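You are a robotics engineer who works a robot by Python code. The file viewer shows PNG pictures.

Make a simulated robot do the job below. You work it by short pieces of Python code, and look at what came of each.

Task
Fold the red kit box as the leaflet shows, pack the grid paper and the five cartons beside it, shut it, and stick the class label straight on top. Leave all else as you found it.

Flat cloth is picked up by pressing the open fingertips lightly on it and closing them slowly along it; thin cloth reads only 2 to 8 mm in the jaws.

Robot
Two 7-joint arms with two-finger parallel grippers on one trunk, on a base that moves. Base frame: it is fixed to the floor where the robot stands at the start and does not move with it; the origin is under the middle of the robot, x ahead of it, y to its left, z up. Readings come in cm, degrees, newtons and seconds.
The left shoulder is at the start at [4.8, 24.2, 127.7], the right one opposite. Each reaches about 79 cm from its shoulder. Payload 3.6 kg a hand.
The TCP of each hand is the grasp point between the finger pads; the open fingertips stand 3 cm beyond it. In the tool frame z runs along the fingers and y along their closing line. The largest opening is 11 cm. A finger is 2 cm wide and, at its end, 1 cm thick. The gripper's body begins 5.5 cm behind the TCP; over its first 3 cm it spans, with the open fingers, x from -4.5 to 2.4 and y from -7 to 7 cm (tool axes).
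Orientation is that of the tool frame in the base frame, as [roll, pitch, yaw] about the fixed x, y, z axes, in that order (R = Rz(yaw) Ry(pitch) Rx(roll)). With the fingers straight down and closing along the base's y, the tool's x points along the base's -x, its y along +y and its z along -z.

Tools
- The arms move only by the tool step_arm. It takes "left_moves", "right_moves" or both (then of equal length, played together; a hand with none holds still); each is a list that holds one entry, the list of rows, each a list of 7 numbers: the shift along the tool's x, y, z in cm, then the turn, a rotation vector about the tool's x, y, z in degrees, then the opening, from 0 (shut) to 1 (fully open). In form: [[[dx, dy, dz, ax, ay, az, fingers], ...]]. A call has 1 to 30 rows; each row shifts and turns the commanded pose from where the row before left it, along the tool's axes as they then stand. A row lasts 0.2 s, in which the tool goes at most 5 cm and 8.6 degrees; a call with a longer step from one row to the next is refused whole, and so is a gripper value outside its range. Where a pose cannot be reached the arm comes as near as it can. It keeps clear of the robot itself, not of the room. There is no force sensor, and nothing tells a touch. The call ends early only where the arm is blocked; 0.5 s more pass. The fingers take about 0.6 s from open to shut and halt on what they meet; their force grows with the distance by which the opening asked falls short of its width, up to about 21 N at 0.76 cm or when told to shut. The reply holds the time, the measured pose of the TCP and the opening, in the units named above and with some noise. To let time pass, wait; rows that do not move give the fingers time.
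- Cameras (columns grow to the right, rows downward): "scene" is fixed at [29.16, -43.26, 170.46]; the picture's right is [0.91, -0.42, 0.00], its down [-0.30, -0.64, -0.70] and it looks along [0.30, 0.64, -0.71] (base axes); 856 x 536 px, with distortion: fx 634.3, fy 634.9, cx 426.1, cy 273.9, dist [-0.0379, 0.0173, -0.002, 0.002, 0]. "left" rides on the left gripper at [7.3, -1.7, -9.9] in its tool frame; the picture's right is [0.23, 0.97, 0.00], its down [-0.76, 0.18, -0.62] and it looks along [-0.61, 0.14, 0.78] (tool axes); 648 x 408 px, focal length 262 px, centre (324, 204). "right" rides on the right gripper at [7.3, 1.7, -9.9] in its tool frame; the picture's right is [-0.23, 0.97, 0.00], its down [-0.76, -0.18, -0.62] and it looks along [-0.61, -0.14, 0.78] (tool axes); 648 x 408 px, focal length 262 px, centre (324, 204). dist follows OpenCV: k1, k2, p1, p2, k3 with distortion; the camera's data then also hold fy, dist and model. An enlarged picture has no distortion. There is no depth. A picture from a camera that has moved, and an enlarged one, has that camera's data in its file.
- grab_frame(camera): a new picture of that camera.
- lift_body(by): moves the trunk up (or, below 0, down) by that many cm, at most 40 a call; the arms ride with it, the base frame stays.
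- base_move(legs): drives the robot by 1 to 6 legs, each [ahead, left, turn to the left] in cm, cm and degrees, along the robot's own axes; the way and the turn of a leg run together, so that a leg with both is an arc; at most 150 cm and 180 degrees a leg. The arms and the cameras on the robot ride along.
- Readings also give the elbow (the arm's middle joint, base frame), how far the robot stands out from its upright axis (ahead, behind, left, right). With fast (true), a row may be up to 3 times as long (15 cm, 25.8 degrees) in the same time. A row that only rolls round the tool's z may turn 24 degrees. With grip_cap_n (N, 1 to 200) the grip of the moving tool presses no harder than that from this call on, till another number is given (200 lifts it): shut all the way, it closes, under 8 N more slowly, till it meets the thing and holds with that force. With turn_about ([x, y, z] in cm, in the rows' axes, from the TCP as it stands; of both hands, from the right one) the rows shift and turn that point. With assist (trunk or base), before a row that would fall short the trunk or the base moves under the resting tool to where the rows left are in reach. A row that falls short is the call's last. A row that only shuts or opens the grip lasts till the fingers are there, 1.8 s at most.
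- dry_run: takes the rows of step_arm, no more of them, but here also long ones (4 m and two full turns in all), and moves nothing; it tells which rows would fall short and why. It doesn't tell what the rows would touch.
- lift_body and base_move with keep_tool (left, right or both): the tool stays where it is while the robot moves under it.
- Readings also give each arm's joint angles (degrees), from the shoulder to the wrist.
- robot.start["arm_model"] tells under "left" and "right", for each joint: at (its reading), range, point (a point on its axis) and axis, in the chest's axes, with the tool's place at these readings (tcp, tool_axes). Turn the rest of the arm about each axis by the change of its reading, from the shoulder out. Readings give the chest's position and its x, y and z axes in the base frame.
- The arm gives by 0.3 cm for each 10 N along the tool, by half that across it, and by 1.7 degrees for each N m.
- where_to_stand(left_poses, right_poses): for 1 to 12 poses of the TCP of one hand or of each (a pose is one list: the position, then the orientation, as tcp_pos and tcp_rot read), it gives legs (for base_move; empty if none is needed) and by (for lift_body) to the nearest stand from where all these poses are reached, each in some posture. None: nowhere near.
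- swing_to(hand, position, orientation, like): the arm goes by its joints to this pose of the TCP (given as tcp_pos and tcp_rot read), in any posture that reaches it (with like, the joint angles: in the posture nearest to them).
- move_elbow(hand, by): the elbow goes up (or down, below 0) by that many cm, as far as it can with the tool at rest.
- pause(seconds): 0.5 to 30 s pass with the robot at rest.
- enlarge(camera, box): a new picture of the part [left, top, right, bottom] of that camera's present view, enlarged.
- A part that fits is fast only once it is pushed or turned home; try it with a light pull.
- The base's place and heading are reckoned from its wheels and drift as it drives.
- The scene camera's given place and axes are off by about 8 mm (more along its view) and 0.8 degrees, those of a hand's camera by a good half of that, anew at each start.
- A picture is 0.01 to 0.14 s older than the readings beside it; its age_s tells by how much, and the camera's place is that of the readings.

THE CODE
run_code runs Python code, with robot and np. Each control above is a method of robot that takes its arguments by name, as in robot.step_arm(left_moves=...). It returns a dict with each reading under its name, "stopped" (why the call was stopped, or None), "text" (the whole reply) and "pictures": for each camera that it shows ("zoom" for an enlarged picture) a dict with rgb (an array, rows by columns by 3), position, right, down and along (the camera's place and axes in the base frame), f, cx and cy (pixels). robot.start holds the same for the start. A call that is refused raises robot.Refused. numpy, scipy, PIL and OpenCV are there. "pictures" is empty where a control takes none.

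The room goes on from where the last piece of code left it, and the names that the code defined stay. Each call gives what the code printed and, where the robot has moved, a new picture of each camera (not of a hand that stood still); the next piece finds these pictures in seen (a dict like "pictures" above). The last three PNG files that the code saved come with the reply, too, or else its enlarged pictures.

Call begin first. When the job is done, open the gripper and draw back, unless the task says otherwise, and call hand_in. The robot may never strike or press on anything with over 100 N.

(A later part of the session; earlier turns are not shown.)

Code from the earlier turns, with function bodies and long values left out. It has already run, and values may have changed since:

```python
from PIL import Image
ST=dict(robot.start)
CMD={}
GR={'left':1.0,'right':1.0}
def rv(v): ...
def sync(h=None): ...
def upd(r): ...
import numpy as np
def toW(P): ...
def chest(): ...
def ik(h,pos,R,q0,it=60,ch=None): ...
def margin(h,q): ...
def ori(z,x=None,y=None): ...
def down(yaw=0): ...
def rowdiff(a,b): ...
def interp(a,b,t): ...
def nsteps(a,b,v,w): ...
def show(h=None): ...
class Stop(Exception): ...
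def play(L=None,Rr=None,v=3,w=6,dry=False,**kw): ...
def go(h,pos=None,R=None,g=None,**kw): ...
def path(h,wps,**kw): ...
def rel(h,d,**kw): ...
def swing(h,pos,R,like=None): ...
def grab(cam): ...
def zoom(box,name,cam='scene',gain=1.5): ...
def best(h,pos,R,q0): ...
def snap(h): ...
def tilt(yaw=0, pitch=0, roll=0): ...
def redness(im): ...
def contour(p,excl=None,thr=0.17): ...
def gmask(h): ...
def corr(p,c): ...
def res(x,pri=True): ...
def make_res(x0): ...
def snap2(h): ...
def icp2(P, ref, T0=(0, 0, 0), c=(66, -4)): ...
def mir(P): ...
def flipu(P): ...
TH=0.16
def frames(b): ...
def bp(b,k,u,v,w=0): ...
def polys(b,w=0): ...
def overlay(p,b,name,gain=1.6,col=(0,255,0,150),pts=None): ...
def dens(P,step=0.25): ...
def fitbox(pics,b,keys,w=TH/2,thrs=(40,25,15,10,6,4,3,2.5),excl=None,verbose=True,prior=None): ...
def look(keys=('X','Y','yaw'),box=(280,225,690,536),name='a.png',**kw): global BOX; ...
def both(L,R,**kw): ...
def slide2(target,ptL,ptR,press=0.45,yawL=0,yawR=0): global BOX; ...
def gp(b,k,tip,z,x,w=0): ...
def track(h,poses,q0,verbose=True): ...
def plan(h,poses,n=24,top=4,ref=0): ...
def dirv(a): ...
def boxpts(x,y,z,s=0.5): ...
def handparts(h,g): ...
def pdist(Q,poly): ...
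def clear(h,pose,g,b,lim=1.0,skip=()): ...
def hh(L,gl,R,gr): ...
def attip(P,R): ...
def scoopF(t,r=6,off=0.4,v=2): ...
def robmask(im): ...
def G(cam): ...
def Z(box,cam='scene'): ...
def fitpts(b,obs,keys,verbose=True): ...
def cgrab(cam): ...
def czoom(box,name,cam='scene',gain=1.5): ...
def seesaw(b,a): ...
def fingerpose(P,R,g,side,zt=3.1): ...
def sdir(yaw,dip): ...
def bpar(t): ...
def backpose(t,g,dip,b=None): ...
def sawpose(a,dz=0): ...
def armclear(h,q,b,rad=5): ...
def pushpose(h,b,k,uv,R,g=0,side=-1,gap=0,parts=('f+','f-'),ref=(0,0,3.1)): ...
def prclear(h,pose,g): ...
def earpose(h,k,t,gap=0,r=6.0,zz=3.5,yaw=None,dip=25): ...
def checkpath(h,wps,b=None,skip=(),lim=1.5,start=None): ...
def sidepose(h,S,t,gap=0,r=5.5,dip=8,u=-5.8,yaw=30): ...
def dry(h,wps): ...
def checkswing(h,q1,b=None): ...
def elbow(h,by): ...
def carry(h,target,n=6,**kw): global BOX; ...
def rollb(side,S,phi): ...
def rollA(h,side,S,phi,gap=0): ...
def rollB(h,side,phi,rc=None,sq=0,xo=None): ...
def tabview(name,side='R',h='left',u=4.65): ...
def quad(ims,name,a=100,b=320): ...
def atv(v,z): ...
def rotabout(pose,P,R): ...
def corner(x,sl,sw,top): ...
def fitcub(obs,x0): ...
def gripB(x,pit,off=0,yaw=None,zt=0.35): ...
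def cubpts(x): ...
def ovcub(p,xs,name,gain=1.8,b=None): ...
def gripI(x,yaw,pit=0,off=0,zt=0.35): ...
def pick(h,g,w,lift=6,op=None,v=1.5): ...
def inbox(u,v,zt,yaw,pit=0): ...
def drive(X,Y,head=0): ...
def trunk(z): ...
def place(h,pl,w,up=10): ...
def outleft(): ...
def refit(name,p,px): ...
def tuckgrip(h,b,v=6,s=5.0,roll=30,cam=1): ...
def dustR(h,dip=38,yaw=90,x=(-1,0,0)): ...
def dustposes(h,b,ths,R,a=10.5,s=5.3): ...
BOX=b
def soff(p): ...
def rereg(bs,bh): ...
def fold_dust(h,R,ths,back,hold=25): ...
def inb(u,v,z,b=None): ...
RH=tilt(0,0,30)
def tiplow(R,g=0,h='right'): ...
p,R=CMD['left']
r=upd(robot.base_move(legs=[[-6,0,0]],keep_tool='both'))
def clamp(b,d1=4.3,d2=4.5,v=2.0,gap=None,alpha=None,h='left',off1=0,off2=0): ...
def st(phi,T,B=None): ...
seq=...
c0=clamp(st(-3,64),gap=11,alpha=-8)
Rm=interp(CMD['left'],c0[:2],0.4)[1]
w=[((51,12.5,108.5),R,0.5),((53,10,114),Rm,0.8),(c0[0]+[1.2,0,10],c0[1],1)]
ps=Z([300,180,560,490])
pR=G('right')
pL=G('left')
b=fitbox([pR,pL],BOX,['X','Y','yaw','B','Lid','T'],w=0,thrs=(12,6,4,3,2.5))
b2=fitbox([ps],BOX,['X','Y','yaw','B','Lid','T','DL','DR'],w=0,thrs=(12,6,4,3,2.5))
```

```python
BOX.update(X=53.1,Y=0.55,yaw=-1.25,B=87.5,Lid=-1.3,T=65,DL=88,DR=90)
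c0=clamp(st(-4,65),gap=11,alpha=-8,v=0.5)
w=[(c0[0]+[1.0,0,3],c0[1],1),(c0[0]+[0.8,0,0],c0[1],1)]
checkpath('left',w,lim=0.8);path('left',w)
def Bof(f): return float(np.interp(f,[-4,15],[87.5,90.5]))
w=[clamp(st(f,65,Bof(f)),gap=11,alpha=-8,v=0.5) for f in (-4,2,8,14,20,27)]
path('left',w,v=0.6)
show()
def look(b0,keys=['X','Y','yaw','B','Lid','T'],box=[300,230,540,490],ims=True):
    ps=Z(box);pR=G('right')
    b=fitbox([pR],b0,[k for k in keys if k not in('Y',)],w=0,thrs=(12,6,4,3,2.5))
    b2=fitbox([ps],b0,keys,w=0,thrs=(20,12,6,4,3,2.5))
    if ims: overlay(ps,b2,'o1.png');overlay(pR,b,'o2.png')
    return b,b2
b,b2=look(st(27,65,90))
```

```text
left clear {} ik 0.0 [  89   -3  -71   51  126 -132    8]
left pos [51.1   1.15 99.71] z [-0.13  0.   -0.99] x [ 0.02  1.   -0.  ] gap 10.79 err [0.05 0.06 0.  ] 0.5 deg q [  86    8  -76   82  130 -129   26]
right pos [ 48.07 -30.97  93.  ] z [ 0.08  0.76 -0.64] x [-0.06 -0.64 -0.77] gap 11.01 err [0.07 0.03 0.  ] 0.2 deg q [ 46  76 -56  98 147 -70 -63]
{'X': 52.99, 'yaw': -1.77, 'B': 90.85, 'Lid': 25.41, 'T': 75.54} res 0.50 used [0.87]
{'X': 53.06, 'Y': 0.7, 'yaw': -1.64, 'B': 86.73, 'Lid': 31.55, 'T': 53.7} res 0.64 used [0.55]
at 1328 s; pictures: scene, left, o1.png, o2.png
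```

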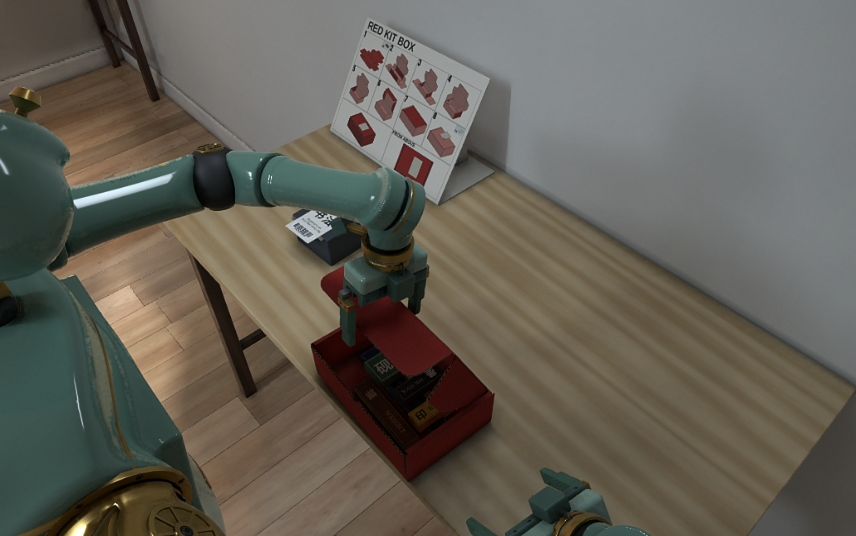

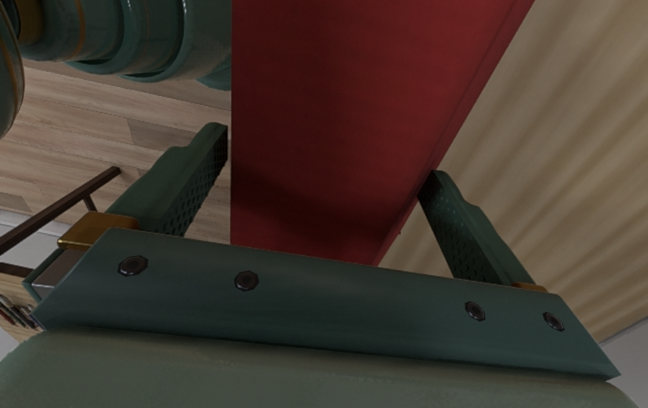

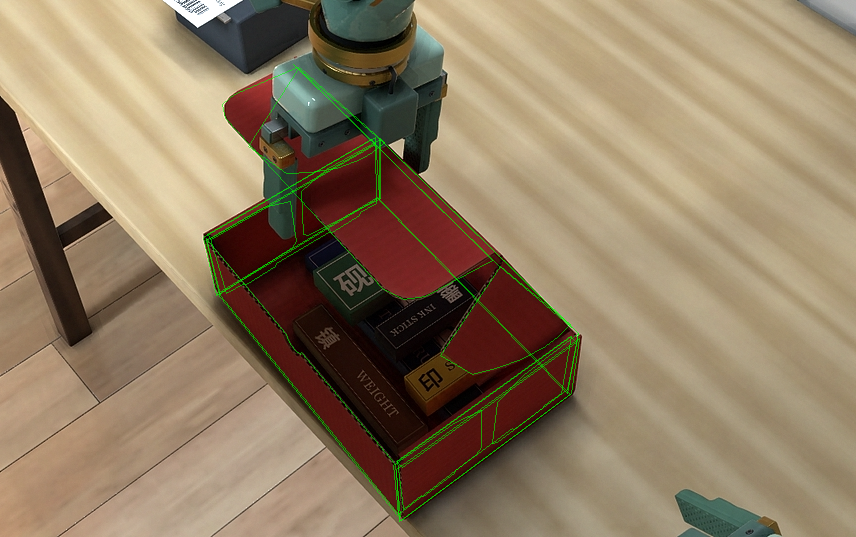

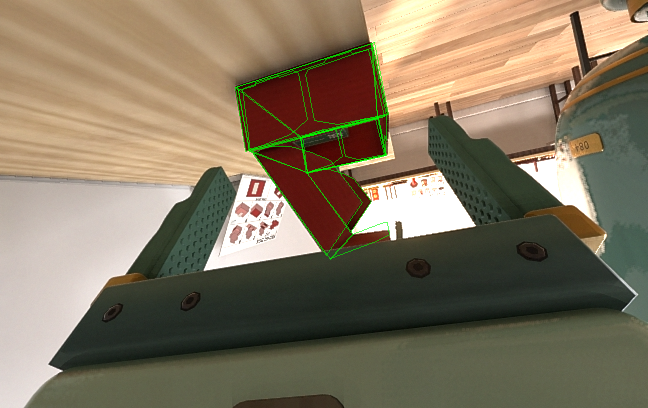

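```python
BOX.update(X=53.03,yaw=-1.5)
w=[clamp(st(f,65,90.7),gap=11,alpha=-8,v=0.5) for f in (32,37,42,48)]
path('left',w,v=0.5)
show()
b,b2=look(st(47,65,90.7),keys=['X','Y','yaw','Lid','T'])
p=czoom([290,270,510,490],'z1.png','scene',2.2)
```

```text
left pos [47.45  1.18 96.92] z [-0.13 -0.   -0.99] x [ 0.02  1.   -0.  ] gap 10.79 err [ 0.21 -0.02  0.02] 0.5 deg q [  82   11  -77   91  127 -127   31]
right pos [ 48.06 -30.95  93.  ] z [ 0.08  0.76 -0.64] x [-0.06 -0.64 -0.77] gap 11.01 err [0.06 0.05 0.  ] 0.2 deg q [ 46  76 -56  98 147 -70 -63]
{'X': 52.91, 'yaw': -1.38, 'Lid': 46.67, 'T': 65.0} res 0.45 used [0.98]
{'X': 53.09, 'Y': 0.68, 'yaw': -1.52, 'Lid': 45.74, 'T': 60.1} res 0.68 used [0.74]
at 1330 s; pictures: scene, left, o1.png, o2.png, z1.png
```

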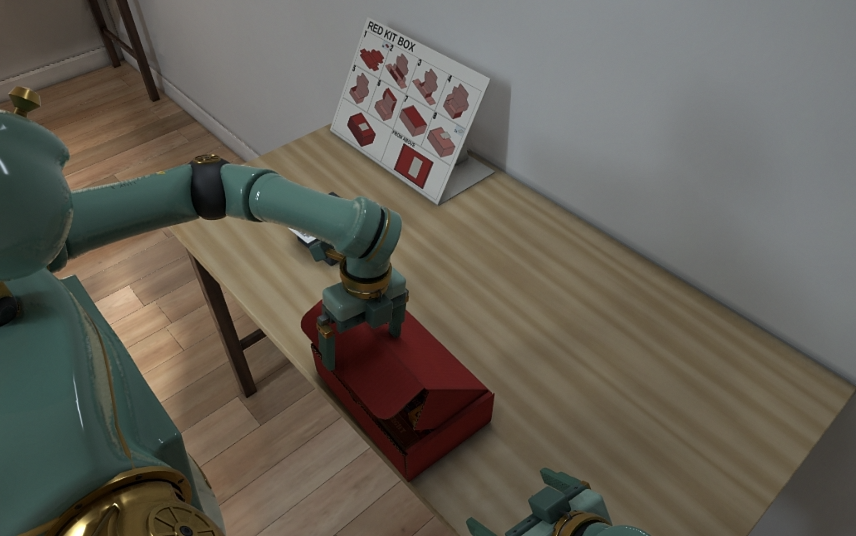

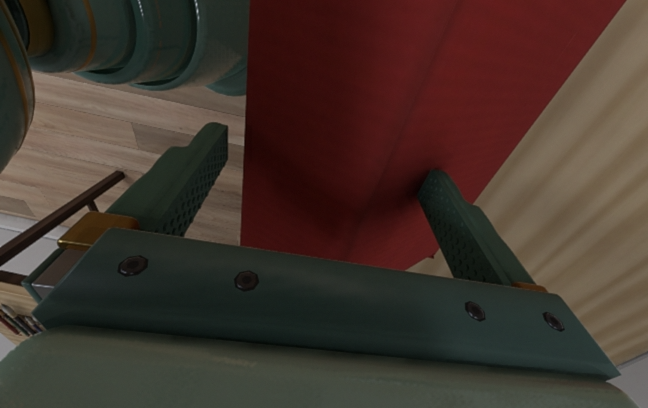

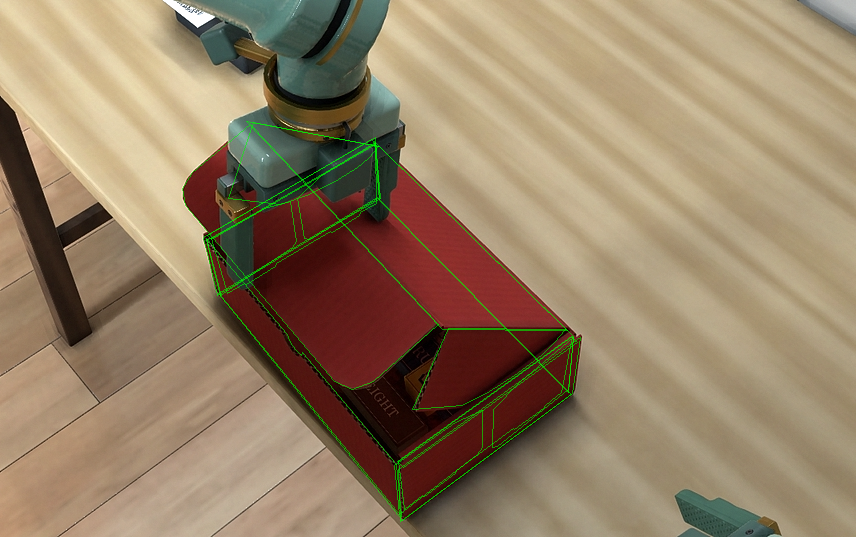

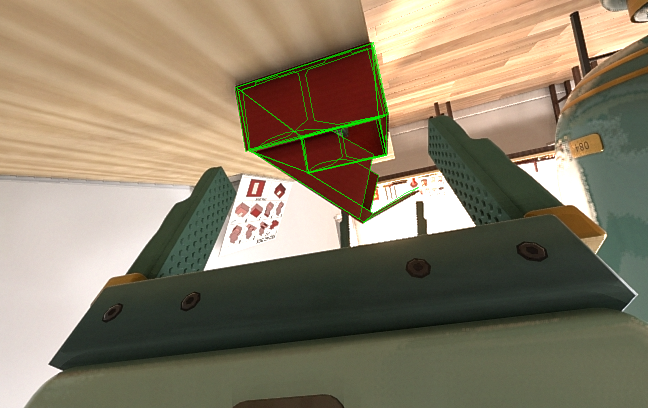

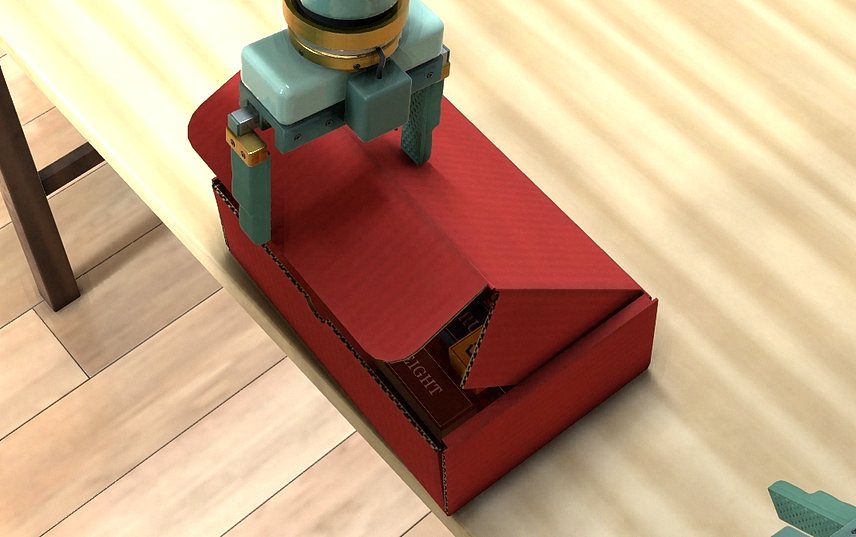

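```python
BOX.update(X=53.0,yaw=-1.45)
kw=dict(v=0.5,d1=4.3,d2=4.7)
w=[clamp(st(48,65,90.7),gap=g,alpha=-8,**kw) for g in (10.3,9.6,8.9,8.2)]
w+=[clamp(st(f,t,90.7),**kw) for f,t in ((48.5,66),(49.5,72),(50.5,78),(51.5,84),(52.5,90))]
for c in w: print(np.round(c[0],2),np.round(c[1][:,2],2),round(c[2]*11,2))
path('left',w,v=0.3,w=2)
show()
b,b2=look(st(52,88,90.7),keys=['X','Y','yaw','Lid','T'])
p=czoom([220,90,460,241],'z1.png','right',2.0);overlay(p,b,'o2.png',gain=2)
```

```text
[47.56  1.19 96.85] [-0.14  0.   -0.99] 10.3
[47.9   1.18 96.8 ] [-0.14  0.   -0.99] 9.6
[48.25  1.17 96.75] [-0.14  0.   -0.99] 8.9
[48.6   1.16 96.7 ] [-0.14  0.   -0.99] 8.2
[48.73  1.16 96.52] [-0.12  0.   -0.99] 7.64
[48.46  1.17 96.08] [-0.05  0.   -1.  ] 7.38
[48.23  1.17 95.65] [ 0.03 -0.   -1.  ] 7.1
[48.02  1.18 95.21] [ 0.1  -0.   -0.99] 6.8
[47.85  1.18 94.79] [ 0.17 -0.   -0.98] 6.48
left pos [47.8   1.3  94.84] z [ 0.17 -0.01 -0.99] x [ 0.02  1.   -0.01] gap 6.48 err [-0.05  0.12  0.05] 0.5 deg q [  77   13  -78  103  104 -124   35]
right pos [ 48.03 -30.95  93.04] z [ 0.08  0.76 -0.64] x [-0.06 -0.64 -0.77] gap 11.01 err [0.03 0.05 0.04] 0.2 deg q [ 47  76 -56  98 147 -70 -63]
{'X': 52.97, 'yaw': -1.92, 'Lid': 48.94, 'T': 93.37} res 0.57 used [0.9]
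{'X': 53.09, 'Y': 0.69, 'yaw': -1.55, 'Lid': 53.73, 'T': 85.61} res 0.73 used [0.88]
at 1335 s; pictures: scene, left, o1.png, z1.png, o2.png
```

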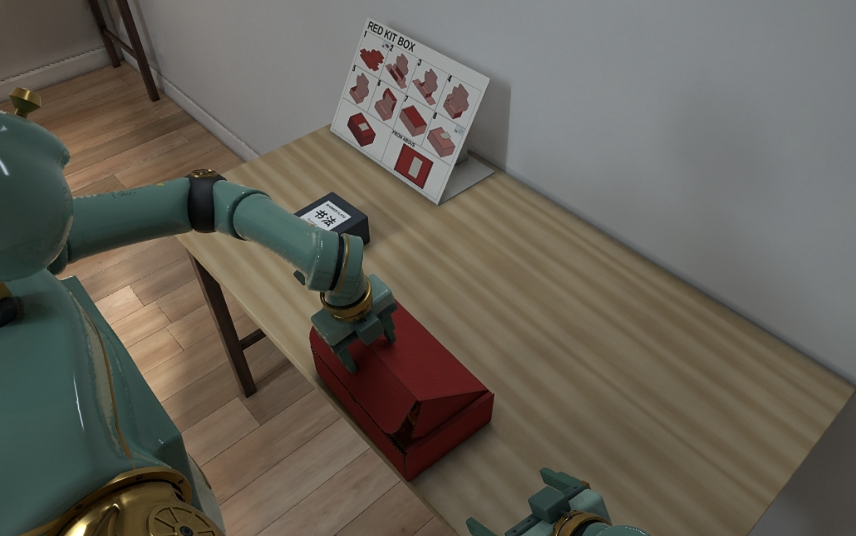

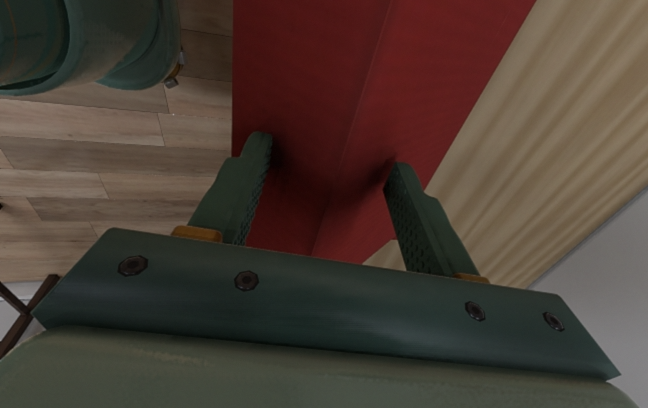

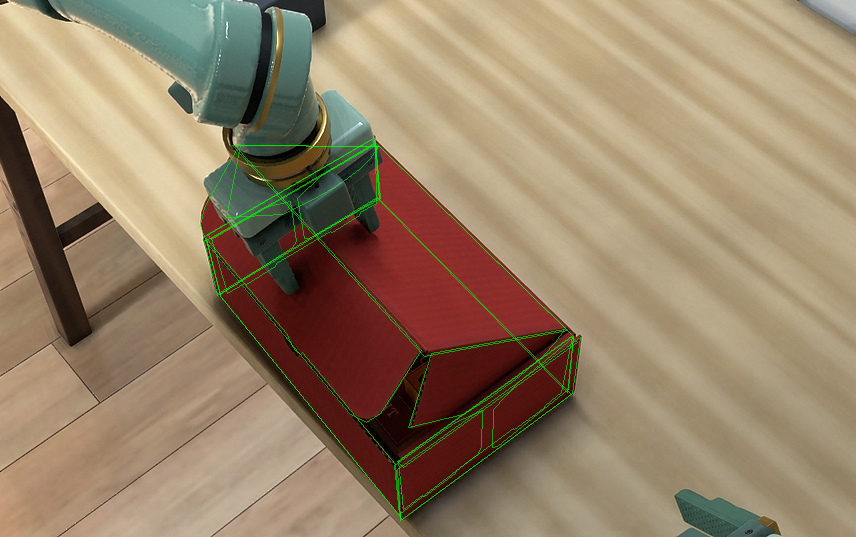

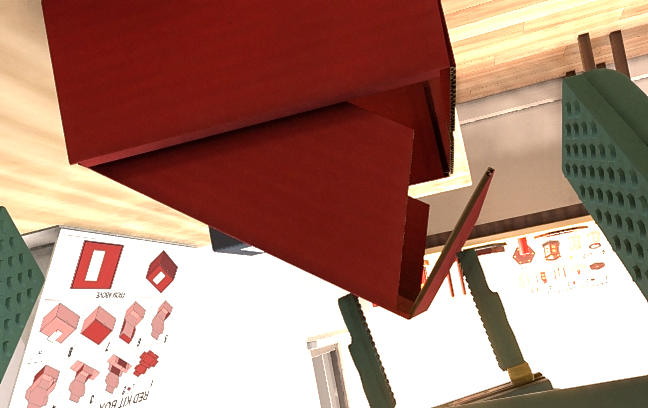

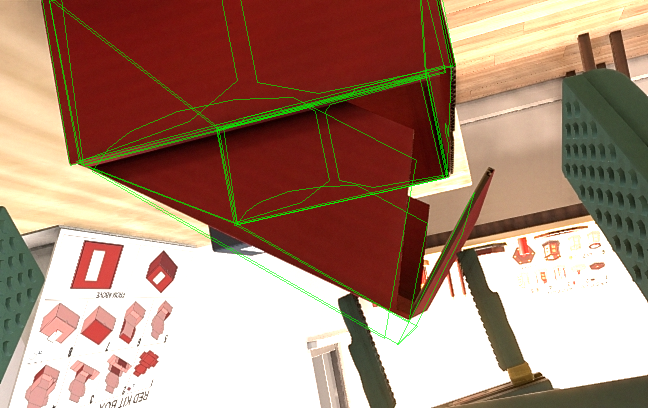

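```python
def prof(b0,name='o2.png',box=[220,70,460,221]):
    p=Z(box,'right');b=fitbox([p],b0,['X','yaw','B','Lid','T'],w=0,thrs=(14,10,6,4,3));overlay(p,b,name,gain=2.2)
    tip=bp(b,'T',41.95,-9,-TH/2);wall=bp(b,'F',-17.15,-9,TH/2);H=bp(b,'Lid',17.13,-9)
    print('phi %.1f T %.1f tip'%(b['B']+b['Lid']-90,b['T']),np.round(tip,2),'wall',np.round(wall,2),'r tip %.2f r wall %.2f'%(np.linalg.norm(tip-H),np.linalg.norm(wall-H)))
    return b
b=prof(dict(b2,Y=0.3))
```

```text
{'X': 52.8, 'yaw': -1.27, 'B': 89.51, 'Lid': 54.94, 'T': 86.63} res 0.83 used [0.91]
phi 54.5 T 86.6 tip [42.6  -8.48 88.4 ] wall [43.83 -8.5  84.48] r tip 19.23 r wall 17.59
at 1335 s; pictures: o2.png
```

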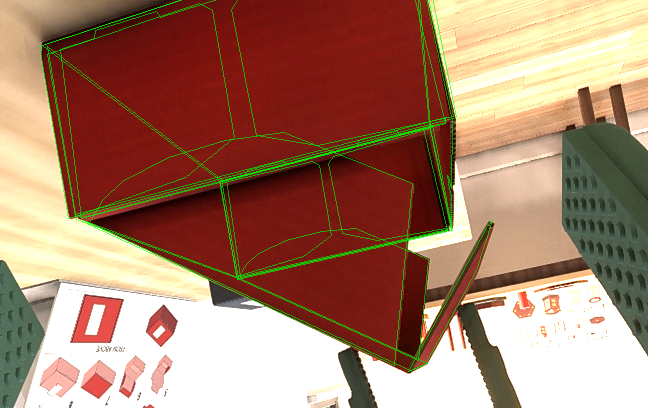

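```python
w=[clamp(st(f,t,90.7),**kw) for f,t in ((54,98),(56.5,106))]
path('left',w,v=0.5,w=4)
b=prof(dict(b,Lid=59,T=102));show()
```

```text
{'X': 53.49, 'yaw': -1.13, 'B': 95.97, 'Lid': 50.52, 'T': 101.66} res 0.79 used [0.49]
phi 56.5 T 101.7 tip [44.   -8.52 86.67] wall [44.54 -8.53 84.48] r tip 17.34 r wall 16.65
left pos [47.21  1.27 93.51] z [ 0.39 -0.01 -0.92] x [0.03 1.   0.  ] gap 5.59 err [-0.09  0.08  0.15] 0.1 deg q [  74   14  -82  112   88 -123   40]
right pos [ 48.02 -30.93  93.03] z [ 0.08  0.76 -0.64] x [-0.06 -0.64 -0.77] gap 11.01 err [0.02 0.07 0.03] 0.2 deg q [ 47  76 -56  98 147 -70 -63]
at 1336 s; pictures: scene, left, o2.png
```

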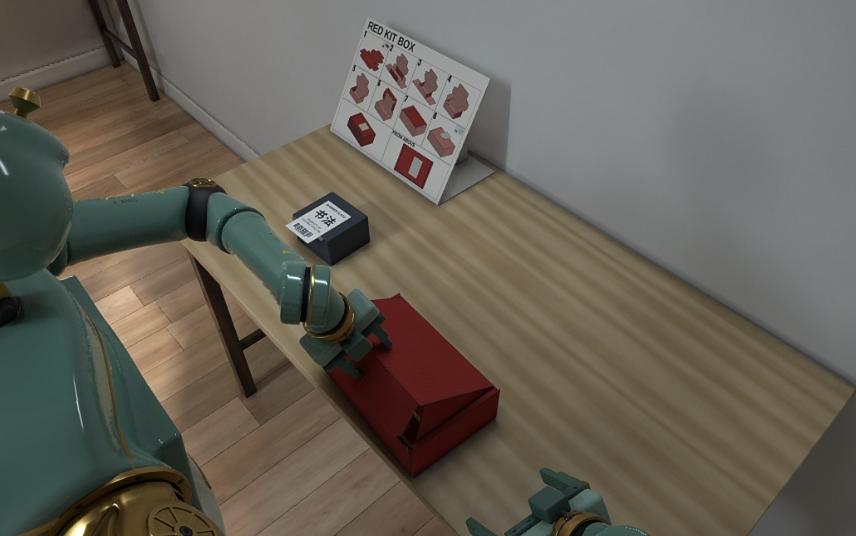

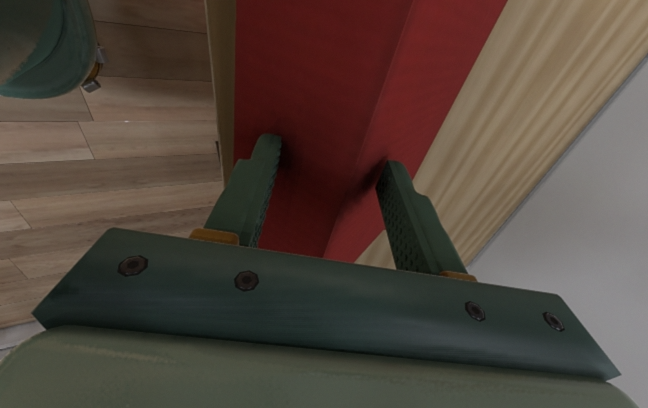

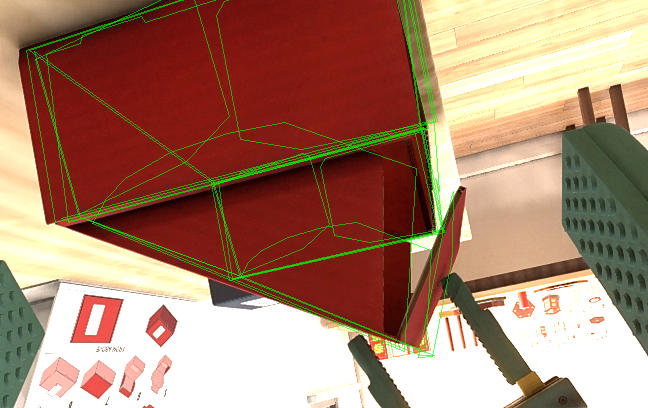

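```python
ps=Z([300,230,540,490]);b2=fitbox([ps],dict(b,X=54.3,Y=0.7,B=90,Lid=60,T=93),['X','Y','yaw','Lid','T'],w=0,thrs=(20,12,6,4,3,2.5));overlay(ps,b2,'o1.png')
b=prof(dict(b2,Y=b2['Y']-0.4,X=b2['X']-0.25))
```

```text
{'X': 54.3, 'Y': 0.67, 'yaw': -1.77, 'Lid': 58.31, 'T': 89.2} res 0.53 used [0.87]
{'X': 54.01, 'yaw': -1.5, 'B': 89.32, 'Lid': 59.98, 'T': 87.59} res 0.63 used [0.91]
phi 59.3 T 87.6 tip [43.65 -8.47 86.73] wall [45.01 -8.5  84.48] r tip 19.11 r wall 17.62
at 1336 s; pictures: o1.png, o2.png
```

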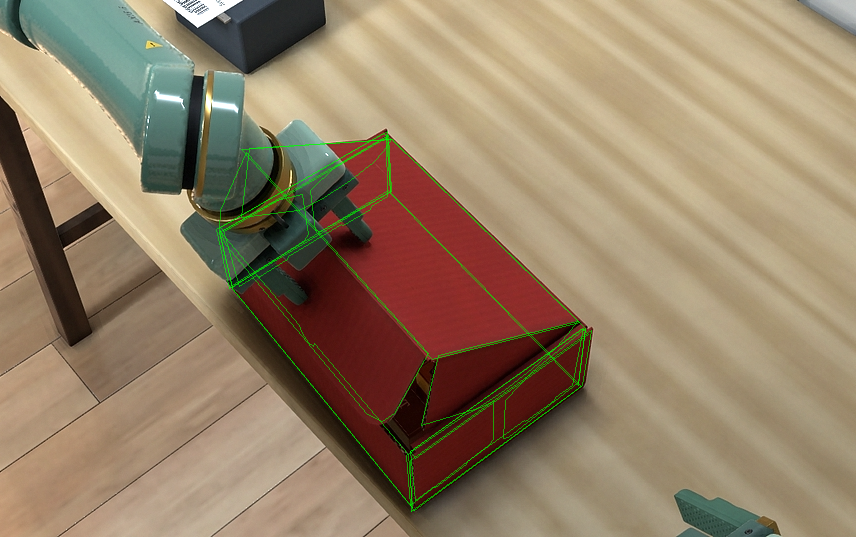

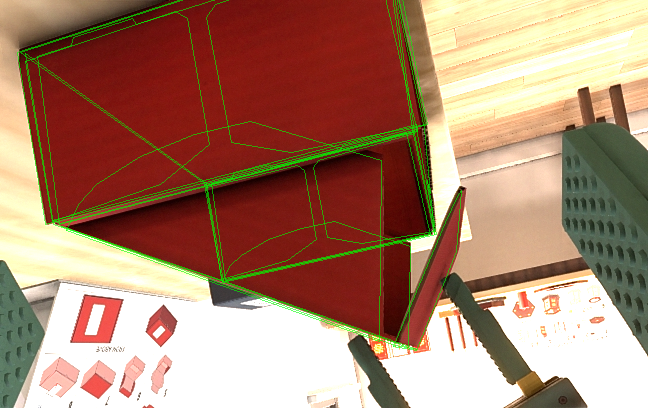

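```python
BOX.update(X=54.1,Y=0.5,yaw=-1.6,B=89.5,Lid=59.7,T=88)
ch0=chest();print(ch0[0])
for dx in (0,5,8):
  for nm,R in (('yaw0 roll25',tilt(0,-6,25)),('yaw90',rv([0,6,0])@tilt(90,25)),('yaw90 40',rv([0,6,0])@tilt(90,40)),('yaw0 roll40',tilt(0,-6,40))):
    ps_=pushpose('right',BOX,'B',(8.75+2.8,0),R)
    q,e=ik('right',ps_[0],R,np.array([65,30,-60,70,120,-100,60.]),ch=(ch0[0]+[dx,0,0],ch0[1]))
    print(dx,nm,np.round(ps_[0],1),np.round(R[:,2],2),np.round(q).astype(int),round(e,1),clear('right',ps_,0,BOX,1.5),round(hh(CMD['left'],GR['left'],ps_,0),1))
  q,e=ik('left',CMD['left'][0],CMD['left'][1],np.array(ST['left_joint angles'],float),ch=(ch0[0]+[dx,0,0],ch0[1]));print('left',np.round(q),e)
```

```text
[  8.76   0.29 119.89]
0 yaw0 roll25 [64.3 -1.1 81.7] [-0.09  0.42 -0.9 ] [ 74  -8 -59  11 104 -85  38] 0.1 {'f+:B': 0.1, 'f+:Lid': 0.7, 'f-:B': 0.1, 'f-:Lid': 0.7, 'body:B': 0.2, 'body:Lid': 0.0, 'cam:Lid': 1.4} 3.5
0 yaw90 [64.6 -1.1 81.7] [-0.09  0.42 -0.9 ] [ 74  -8 -52  11  97 -86 -52] 0.3 {'f+:B': 0.1, 'f+:Lid': 0.4, 'f-:B': 1.4, 'body:B': 1.4, 'body:Lid': 0.0, 'cam:Lid': 1.3, 'cam:DR': 1.3} 7.5
0 yaw90 40 [64.6 -1.8 81.2] [-0.08  0.64 -0.76] [ 70  -4 -43  11 105 -84 -64] 0.2 {'f+:B': 0.1, 'f+:Lid': 0.2, 'f-:B': 1.4, 'body:B': 0.2, 'body:Lid': 0.0, 'cam:B': 0.4, 'cam:BR': 0.3, 'cam:Lid': 0.5, 'cam:DR': 0.3, 'cam:SR': 0.2, 'cam:sR': 0.3, 'cam:IR': 0.3} 8.7
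0 yaw0 roll40 [64.2 -1.8 81.2] [-0.08  0.64 -0.76] [ 70  -2 -51  15 112 -84  28] 0.0 {'f+:B': 0.1, 'f+:Lid': 0.5, 'f-:B': 0.1, 'f-:Lid': 0.5, 'body:B': 0.0, 'body:BR': 0.6, 'body:Lid': 0.0, 'body:DR': 0.3, 'body:SR': 1.0, 'body:sR': 0.9, 'body:IR': 0.4, 'cam:Lid': 0.1} 5.6
left [  73.   14.  -82.  111.   88. -123.   40.] 0.007309920130182
5 yaw0 roll25 [64.3 -1.1 81.7] [-0.09  0.42 -0.9 ] [ 64  10 -65  55 102 -87  63] 0.0 {'f+:B': 0.1, 'f+:Lid': 0.7, 'f-:B': 0.1, 'f-:Lid': 0.7, 'body:B': 0.2, 'body:Lid': 0.0, 'cam:Lid': 1.4} 3.5
5 yaw90 [64.6 -1.1 81.7] [-0.09  0.42 -0.9 ] [ 61   7 -55  54  96 -93 -27] 0.0 {'f+:B': 0.1, 'f+:Lid': 0.4, 'f-:B': 1.4, 'body:B': 1.4, 'body:Lid': 0.0, 'cam:Lid': 1.3, 'cam:DR': 1.3} 7.5
5 yaw90 40 [64.6 -1.8 81.2] [-0.08  0.64 -0.76] [ 55  10 -47  54 102 -86 -40] 0.0 {'f+:B': 0.1, 'f+:Lid': 0.2, 'f-:B': 1.4, 'body:B': 0.2, 'body:Lid': 0.0, 'cam:B': 0.4, 'cam:BR': 0.3, 'cam:Lid': 0.5, 'cam:DR': 0.3, 'cam:SR': 0.2, 'cam:sR': 0.3, 'cam:IR': 0.3} 8.7
5 yaw0 roll40 [64.2 -1.8 81.2] [-0.08  0.64 -0.76] [ 57  13 -56  56 107 -81  49] 0.0 {'f+:B': 0.1, 'f+:Lid': 0.5, 'f-:B': 0.1, 'f-:Lid': 0.5, 'body:B': 0.0, 'body:BR': 0.6, 'body:Lid': 0.0, 'body:DR': 0.3, 'body:SR': 1.0, 'body:sR': 0.9, 'body:IR': 0.4, 'cam:Lid': 0.1} 5.6
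left [  74.   14.  -87.  120.   92. -128.   53.] 0.012790459406747154
8 yaw0 roll25 [64.3 -1.1 81.7] [-0.09  0.42 -0.9 ] [ 61  15 -67  67 100 -86  70] 0.0 {'f+:B': 0.1, 'f+:Lid': 0.7, 'f-:B': 0.1, 'f-:Lid': 0.7, 'body:B': 0.2, 'body:Lid': 0.0, 'cam:Lid': 1.4} 3.5
8 yaw90 [64.6 -1.1 81.7] [-0.09  0.42 -0.9 ] [ 57  12 -57  66  95 -93 -20] 0.0 {'f+:B': 0.1, 'f+:Lid': 0.4, 'f-:B': 1.4, 'body:B': 1.4, 'body:Lid': 0.0, 'cam:Lid': 1.3, 'cam:DR': 1.3} 7.5
8 yaw90 40 [64.6 -1.8 81.2] [-0.08  0.64 -0.76] [ 50  15 -49  66 101 -85 -34] 0.0 {'f+:B': 0.1, 'f+:Lid': 0.2, 'f-:B': 1.4, 'body:B': 0.2, 'body:Lid': 0.0, 'cam:B': 0.4, 'cam:BR': 0.3, 'cam:Lid': 0.5, 'cam:DR': 0.3, 'cam:SR': 0.2, 'cam:sR': 0.3, 'cam:IR': 0.3} 8.7
8 yaw0 roll40 [64.2 -1.8 81.2] [-0.08  0.64 -0.76] [ 54  18 -58  68 105 -78  55] 0.0 {'f+:B': 0.1, 'f+:Lid': 0.5, 'f-:B': 0.1, 'f-:Lid': 0.5, 'body:B': 0.0, 'body:BR': 0.6, 'body:Lid': 0.0, 'body:DR': 0.3, 'body:SR': 1.0, 'body:sR': 0.9, 'body:IR': 0.4, 'cam:Lid': 0.1} 5.6
left [  75.   13.  -90.  125.   95. -132.   61.] 0.0017131446746152985
at 1336 s; pictures: none, as the robot has not moved
```

```python
for dx,dz in ((8,0),(7,-4)):
  for nm,R in (('yaw0',tilt(0,-6,0)),('yaw0 r8',tilt(0,-6,8)),('yaw20',rv([0,6,0])@tilt(20,0)),('yaw-20',rv([0,6,0])@tilt(-20,0))):
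    ps_=pushpose('right',BOX,'B',(8.75+3.3,-0.5),R)
    q,e=ik('right',ps_[0],R,np.array([65,30,-60,70,120,-100,60.]),ch=(ch0[0]+[dx,0,dz],ch0[1]))
    print(dx,nm,np.round(ps_[0],1),np.round(R[:,2],2),np.round(q).astype(int),round(e,1),clear('right',ps_,0,BOX,2.5),round(hh(CMD['left'],GR['left'],ps_,0),1))
  q,e=ik('left',CMD['left'][0],CMD['left'][1],np.array(ST['left_joint angles'],float),ch=(ch0[0]+[dx,0,dz],ch0[1]));print('left',np.round(q),e)
```

```text
8 yaw0 [64.3 -0.3 82.5] [-0.1   0.   -0.99] [  72    3  -80   57  101 -104   87] 0.0 {'f+:B': 0.1, 'f+:Lid': 0.5, 'f-:B': 0.1, 'f-:Lid': 0.6} 3.1
8 yaw0 r8 [64.3 -0.7 82.4] [-0.1   0.14 -0.98] [ 69   8 -76  62 100 -98  83] 0.0 {'f+:B': 0.1, 'f+:Lid': 0.6, 'f-:B': 0.1, 'f-:Lid': 0.6, 'body:Lid': 2.2} 3.2
8 yaw20 [64.6 -0.3 82.5] [-0.1   0.   -0.99] [  71    2  -78   55  100 -105   66] 0.0 {'f+:B': 0.1, 'f+:Lid': 0.3, 'f-:B': 0.4, 'f-:Lid': 0.9, 'body:Lid': 2.1} 2.8
8 yaw-20 [64.5 -0.3 82.5] [-0.1   0.   -0.99] [  72    3  -81   56  102 -103  106] 0.0 {'f+:B': 0.4, 'f+:Lid': 0.9, 'f-:B': 0.1, 'f-:Lid': 0.4, 'body:Lid': 2.3} 4.1
left [  75.   13.  -90.  125.   95. -132.   61.] 0.0017131446746152985
7 yaw0 [64.3 -0.3 82.5] [-0.1   0.   -0.99] [  76    4  -79   58  107 -109   90] 0.0 {'f+:B': 0.1, 'f+:Lid': 0.5, 'f-:B': 0.1, 'f-:Lid': 0.6} 3.1
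7 yaw0 r8 [64.3 -0.7 82.4] [-0.1   0.14 -0.98] [  73    9  -76   64  106 -103   86] 0.0 {'f+:B': 0.1, 'f+:Lid': 0.6, 'f-:B': 0.1, 'f-:Lid': 0.6, 'body:Lid': 2.2} 3.2
7 yaw20 [64.6 -0.3 82.5] [-0.1   0.   -0.99] [  75    3  -78   57  105 -110   69] 0.0 {'f+:B': 0.1, 'f+:Lid': 0.3, 'f-:B': 0.4, 'f-:Lid': 0.9, 'body:Lid': 2.1} 2.8
7 yaw-20 [64.5 -0.3 82.5] [-0.1   0.   -0.99] [  77    3  -81   57  108 -107  109] 0.0 {'f+:B': 0.4, 'f+:Lid': 0.9, 'f-:B': 0.1, 'f-:Lid': 0.4, 'body:Lid': 2.3} 4.1
left [  81.   13.  -86.  125.  103. -133.   63.] 0.0007943399894141074
at 1336 s; pictures: none, as the robot has not moved
```

```python
r=upd(robot.base_move(legs=[[8,0,0]],keep_tool='left'));sync();print(r['stopped'],toW(list(r['robot x, y, heading'][:2])+[0]));show()
pR=Z([160,70,400,221],'right')
b=fitbox([pR],BOX,['X','Y','yaw','Lid','T'],w=0,thrs=(30,20,14,10,6,4,3));overlay(pR,b,'o2.png',gain=2.2)
RB=tilt(0,-6,6)
stop=pushpose('right',BOX,'B',(8.75+3.3,-2),RB)
w=[((60,-30,96),tilt(45,20),0.3),((66,-22,93),RB,0),(stop[0]+[2.5,-5,6],RB,0),(stop[0]+[2.0,0,2],RB,0),(stop[0]+[1.0,0,0],RB,0)]
checkpath('right',w)
```

```text
None [11.99  0.61  0.  ]
left pos [47.4   1.17 93.44] z [ 0.39 -0.01 -0.92] x [0.03 1.   0.01] gap 5.56 err [0. 0. 0.] 0.0 deg q [  76   13  -91  125   95 -131   61]
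right pos [ 56.23 -30.71  93.06] z [ 0.08  0.76 -0.64] x [-0.06 -0.64 -0.77] gap 11.01 err [0. 0. 0.] 0.0 deg q [ 46  76 -56  98 147 -70 -63]
{'X': 54.28, 'Y': 0.22, 'yaw': -1.72, 'Lid': 60.16, 'T': 88.0} res 0.32 used [0.86]
right clear {'f+:B': 1.1, 'f-:B': 1.1} ik 0.0 [ 74   9 -84  60 105 -95  80]
at 1339 s; pictures: scene, right, o2.png
```

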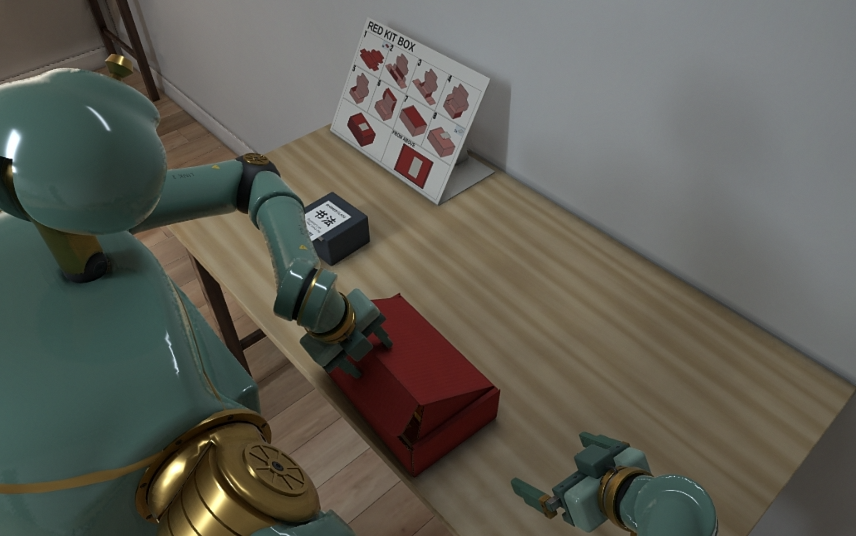

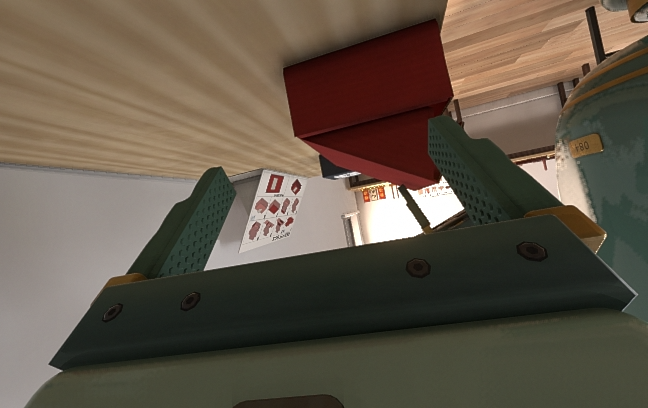

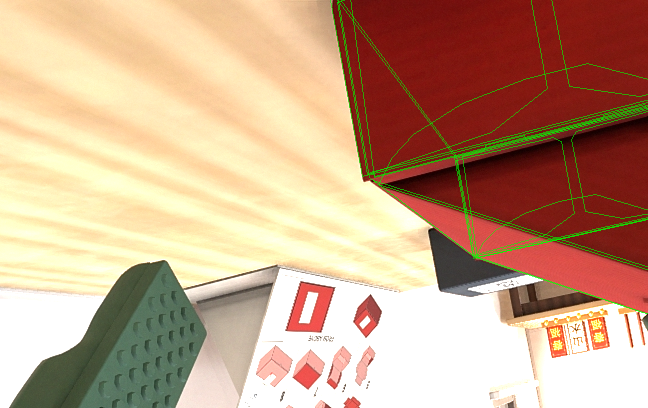

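```python
BOX.update(X=54.28,Y=0.4,yaw=-1.7,B=89.5,Lid=60.1,T=88)
stop=pushpose('right',BOX,'B',(8.75+3.3,-2),RB)
path('right',w)
go('right',stop[0]+[0.05,0,0],RB,0,v=0.4)
show()
ps=Z([300,230,540,490]);b2=fitbox([ps],BOX,['X','Y','yaw','Lid','T'],w=0,thrs=(12,6,4,3,2.5));overlay(ps,b2,'o1.png')
pL=G('left');overlay(pL,BOX,'o2.png',gain=2)
```

```text
left pos [47.36  1.16 93.44] z [ 0.38 -0.01 -0.92] x [0.03 1.   0.  ] gap 5.56 err [-0.04 -0.01  0.  ] 0.2 deg q [  77   13  -91  125   95 -131   62]
right pos [64.52 -2.13 82.44] z [-0.1   0.1  -0.99] x [-0.99 -0.    0.1 ] gap 0.0 err [0.06 0.09 0.  ] 0.3 deg q [ 73  10 -84  63 104 -95  82]
{'X': 54.38, 'Y': 0.88, 'yaw': -1.49, 'Lid': 60.51, 'T': 91.71} res 0.19 used [0.68]
at 1345 s; pictures: scene, right, o1.png, o2.png
```

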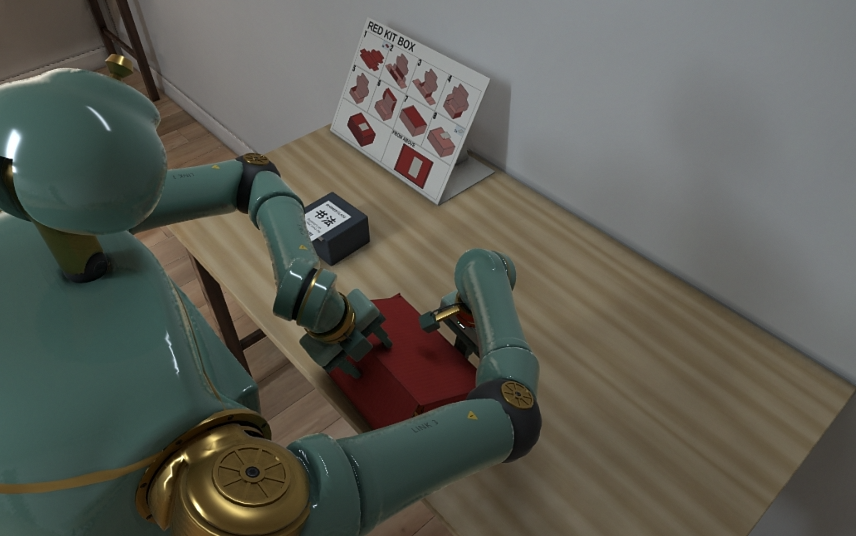

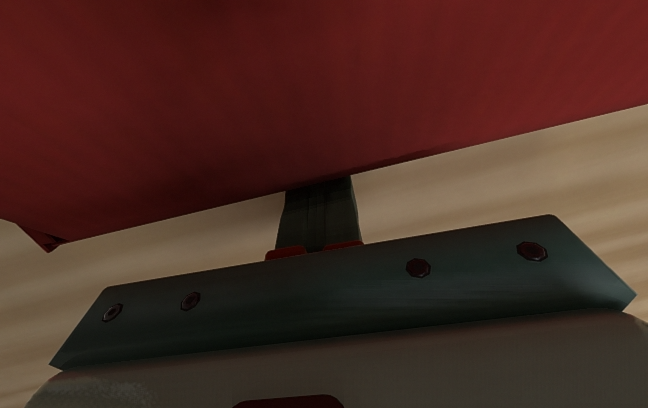

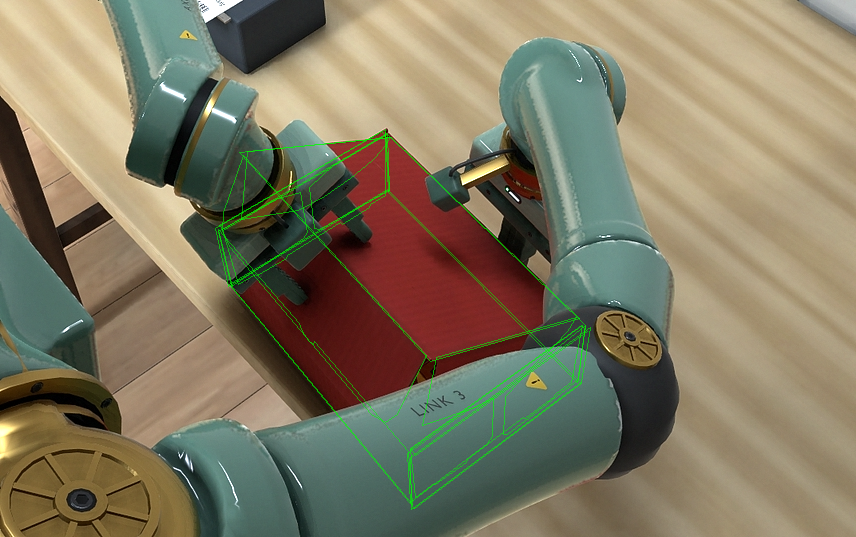

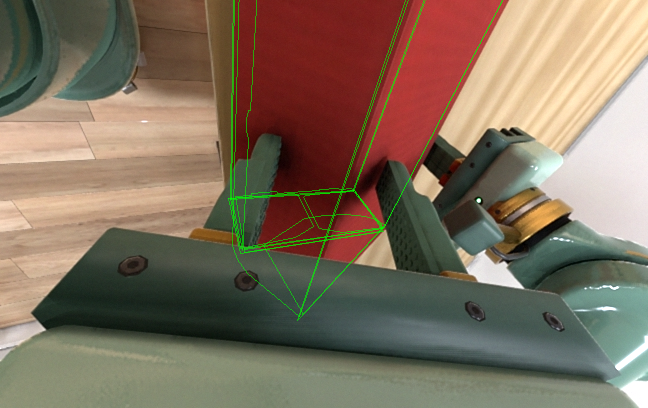

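```python
BOX.update(X=54.35)
kw=dict(v=0.6,d1=3.3,d2=4.35)
w=[clamp(st(f,t,B),**kw) for f,t,B in ((59.8,90,89.2),(60,95,88.3),(60.3,100.5,87.5))]
for c in w: print(np.round(c[0],2),np.round(c[1][:,2],2),round(c[2]*11,2))
path('left',w,v=0.35,w=3)
show()
pL=Z([170,0,430,164],'left');Image.fromarray(np.clip(pL['rgb']*2.2,0,255).astype(np.uint8)).save('z1.png');overlay(pL,st(60.3,100.5,87.5),'o2.png',gain=2.2)
ps=Z([300,230,540,490]);overlay(ps,st(60.3,100.5,87.5),'o1.png')
```

```text
[47.62  1.2  93.26] [ 0.38 -0.01 -0.92] 5.57
[47.73  1.2  93.04] [ 0.44 -0.01 -0.9 ] 5.34
[47.82  1.19 92.78] [ 0.5  -0.01 -0.87] 5.08
left pos [47.74  1.35 92.91] z [ 0.49 -0.02 -0.87] x [ 0.03  1.   -0.01] gap 5.13 err [-0.08  0.16  0.13] 0.6 deg q [  75   13  -94  127   87 -132   64]
right pos [64.53 -2.11 82.47] z [-0.1   0.1  -0.99] x [-0.99 -0.    0.1 ] gap 0.0 err [0.07 0.11 0.03] 0.2 deg q [ 73  10 -84  63 104 -95  82]
at 1347 s; pictures: scene, left, z1.png, o2.png, o1.png
```

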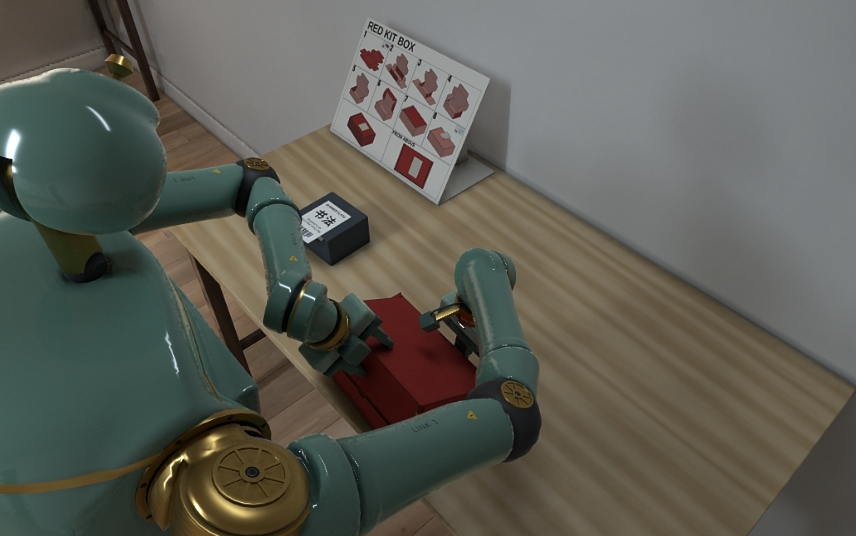

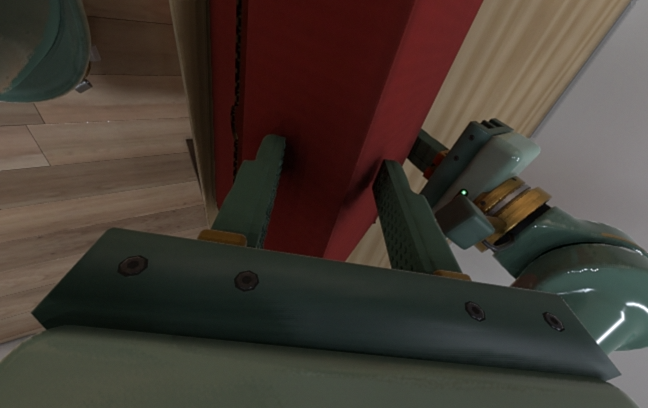

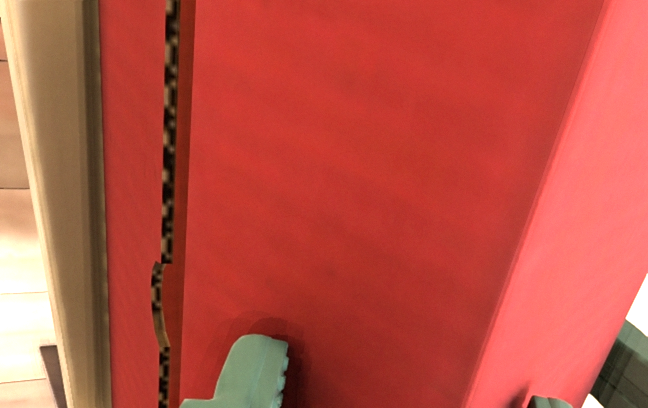

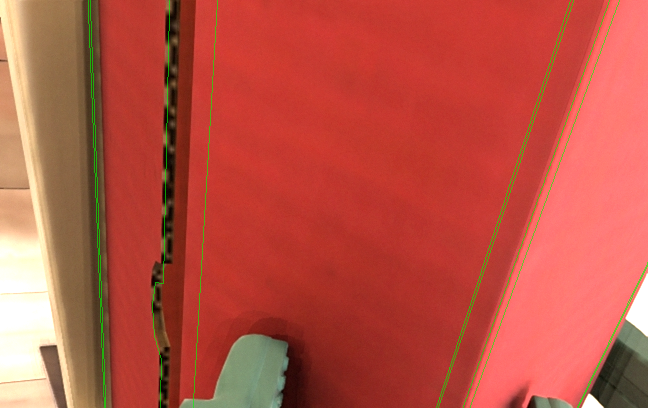

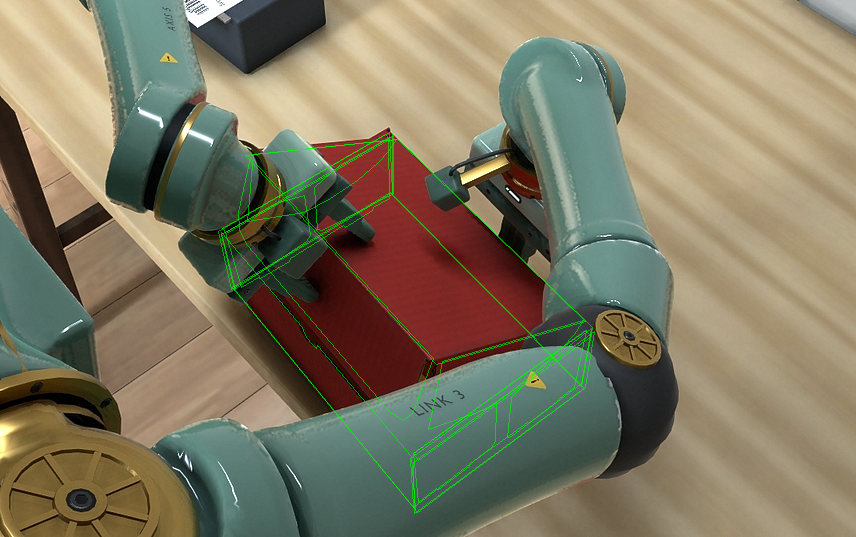

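```python
w=[clamp(st(f,t,B),**kw) for f,t,B in ((61,102,87.5),(63.5,102,87.5),(66,101.5,87.5),(69,100.5,87.5))]
path('left',w,v=0.5,w=3)
show()
pL=Z([170,0,430,164],'left');Image.fromarray(np.clip(pL['rgb']*2.2,0,255).astype(np.uint8)).save('z1.png');overlay(pL,st(69,100.5,87.5),'o2.png',gain=2.2)
ps=Z([300,230,540,490]);overlay(ps,st(69,100.5,87.5),'o1.png')
```

```text
NOTE ["left hand out of reach, approached as far as the arm can: row 4 (row 4: the arm would meet the robot's body; short by 0.4 cm and 1.0 degrees)"]
left pos [47.3   1.22 91.97] z [ 0.55 -0.02 -0.84] x [0.03 1.   0.  ] gap 5.14 err [ 0.56 -0.    1.66] 5.3 deg q [  74   12  -98  127   83 -134   67]
right pos [64.54 -2.11 82.46] z [-0.1   0.1  -0.99] x [-0.99 -0.    0.1 ] gap 0.0 err [0.08 0.1  0.02] 0.2 deg q [ 73  10 -84  63 104 -95  82]
Traceback (most recent call last):
  File "code154", line 2, in <module>
    path('left',w,v=0.5,w=3)
    ~~~~^^^^^^^^^^^^^^^^^^^^
Stop: None
at 1348 s; pictures: scene, left
```

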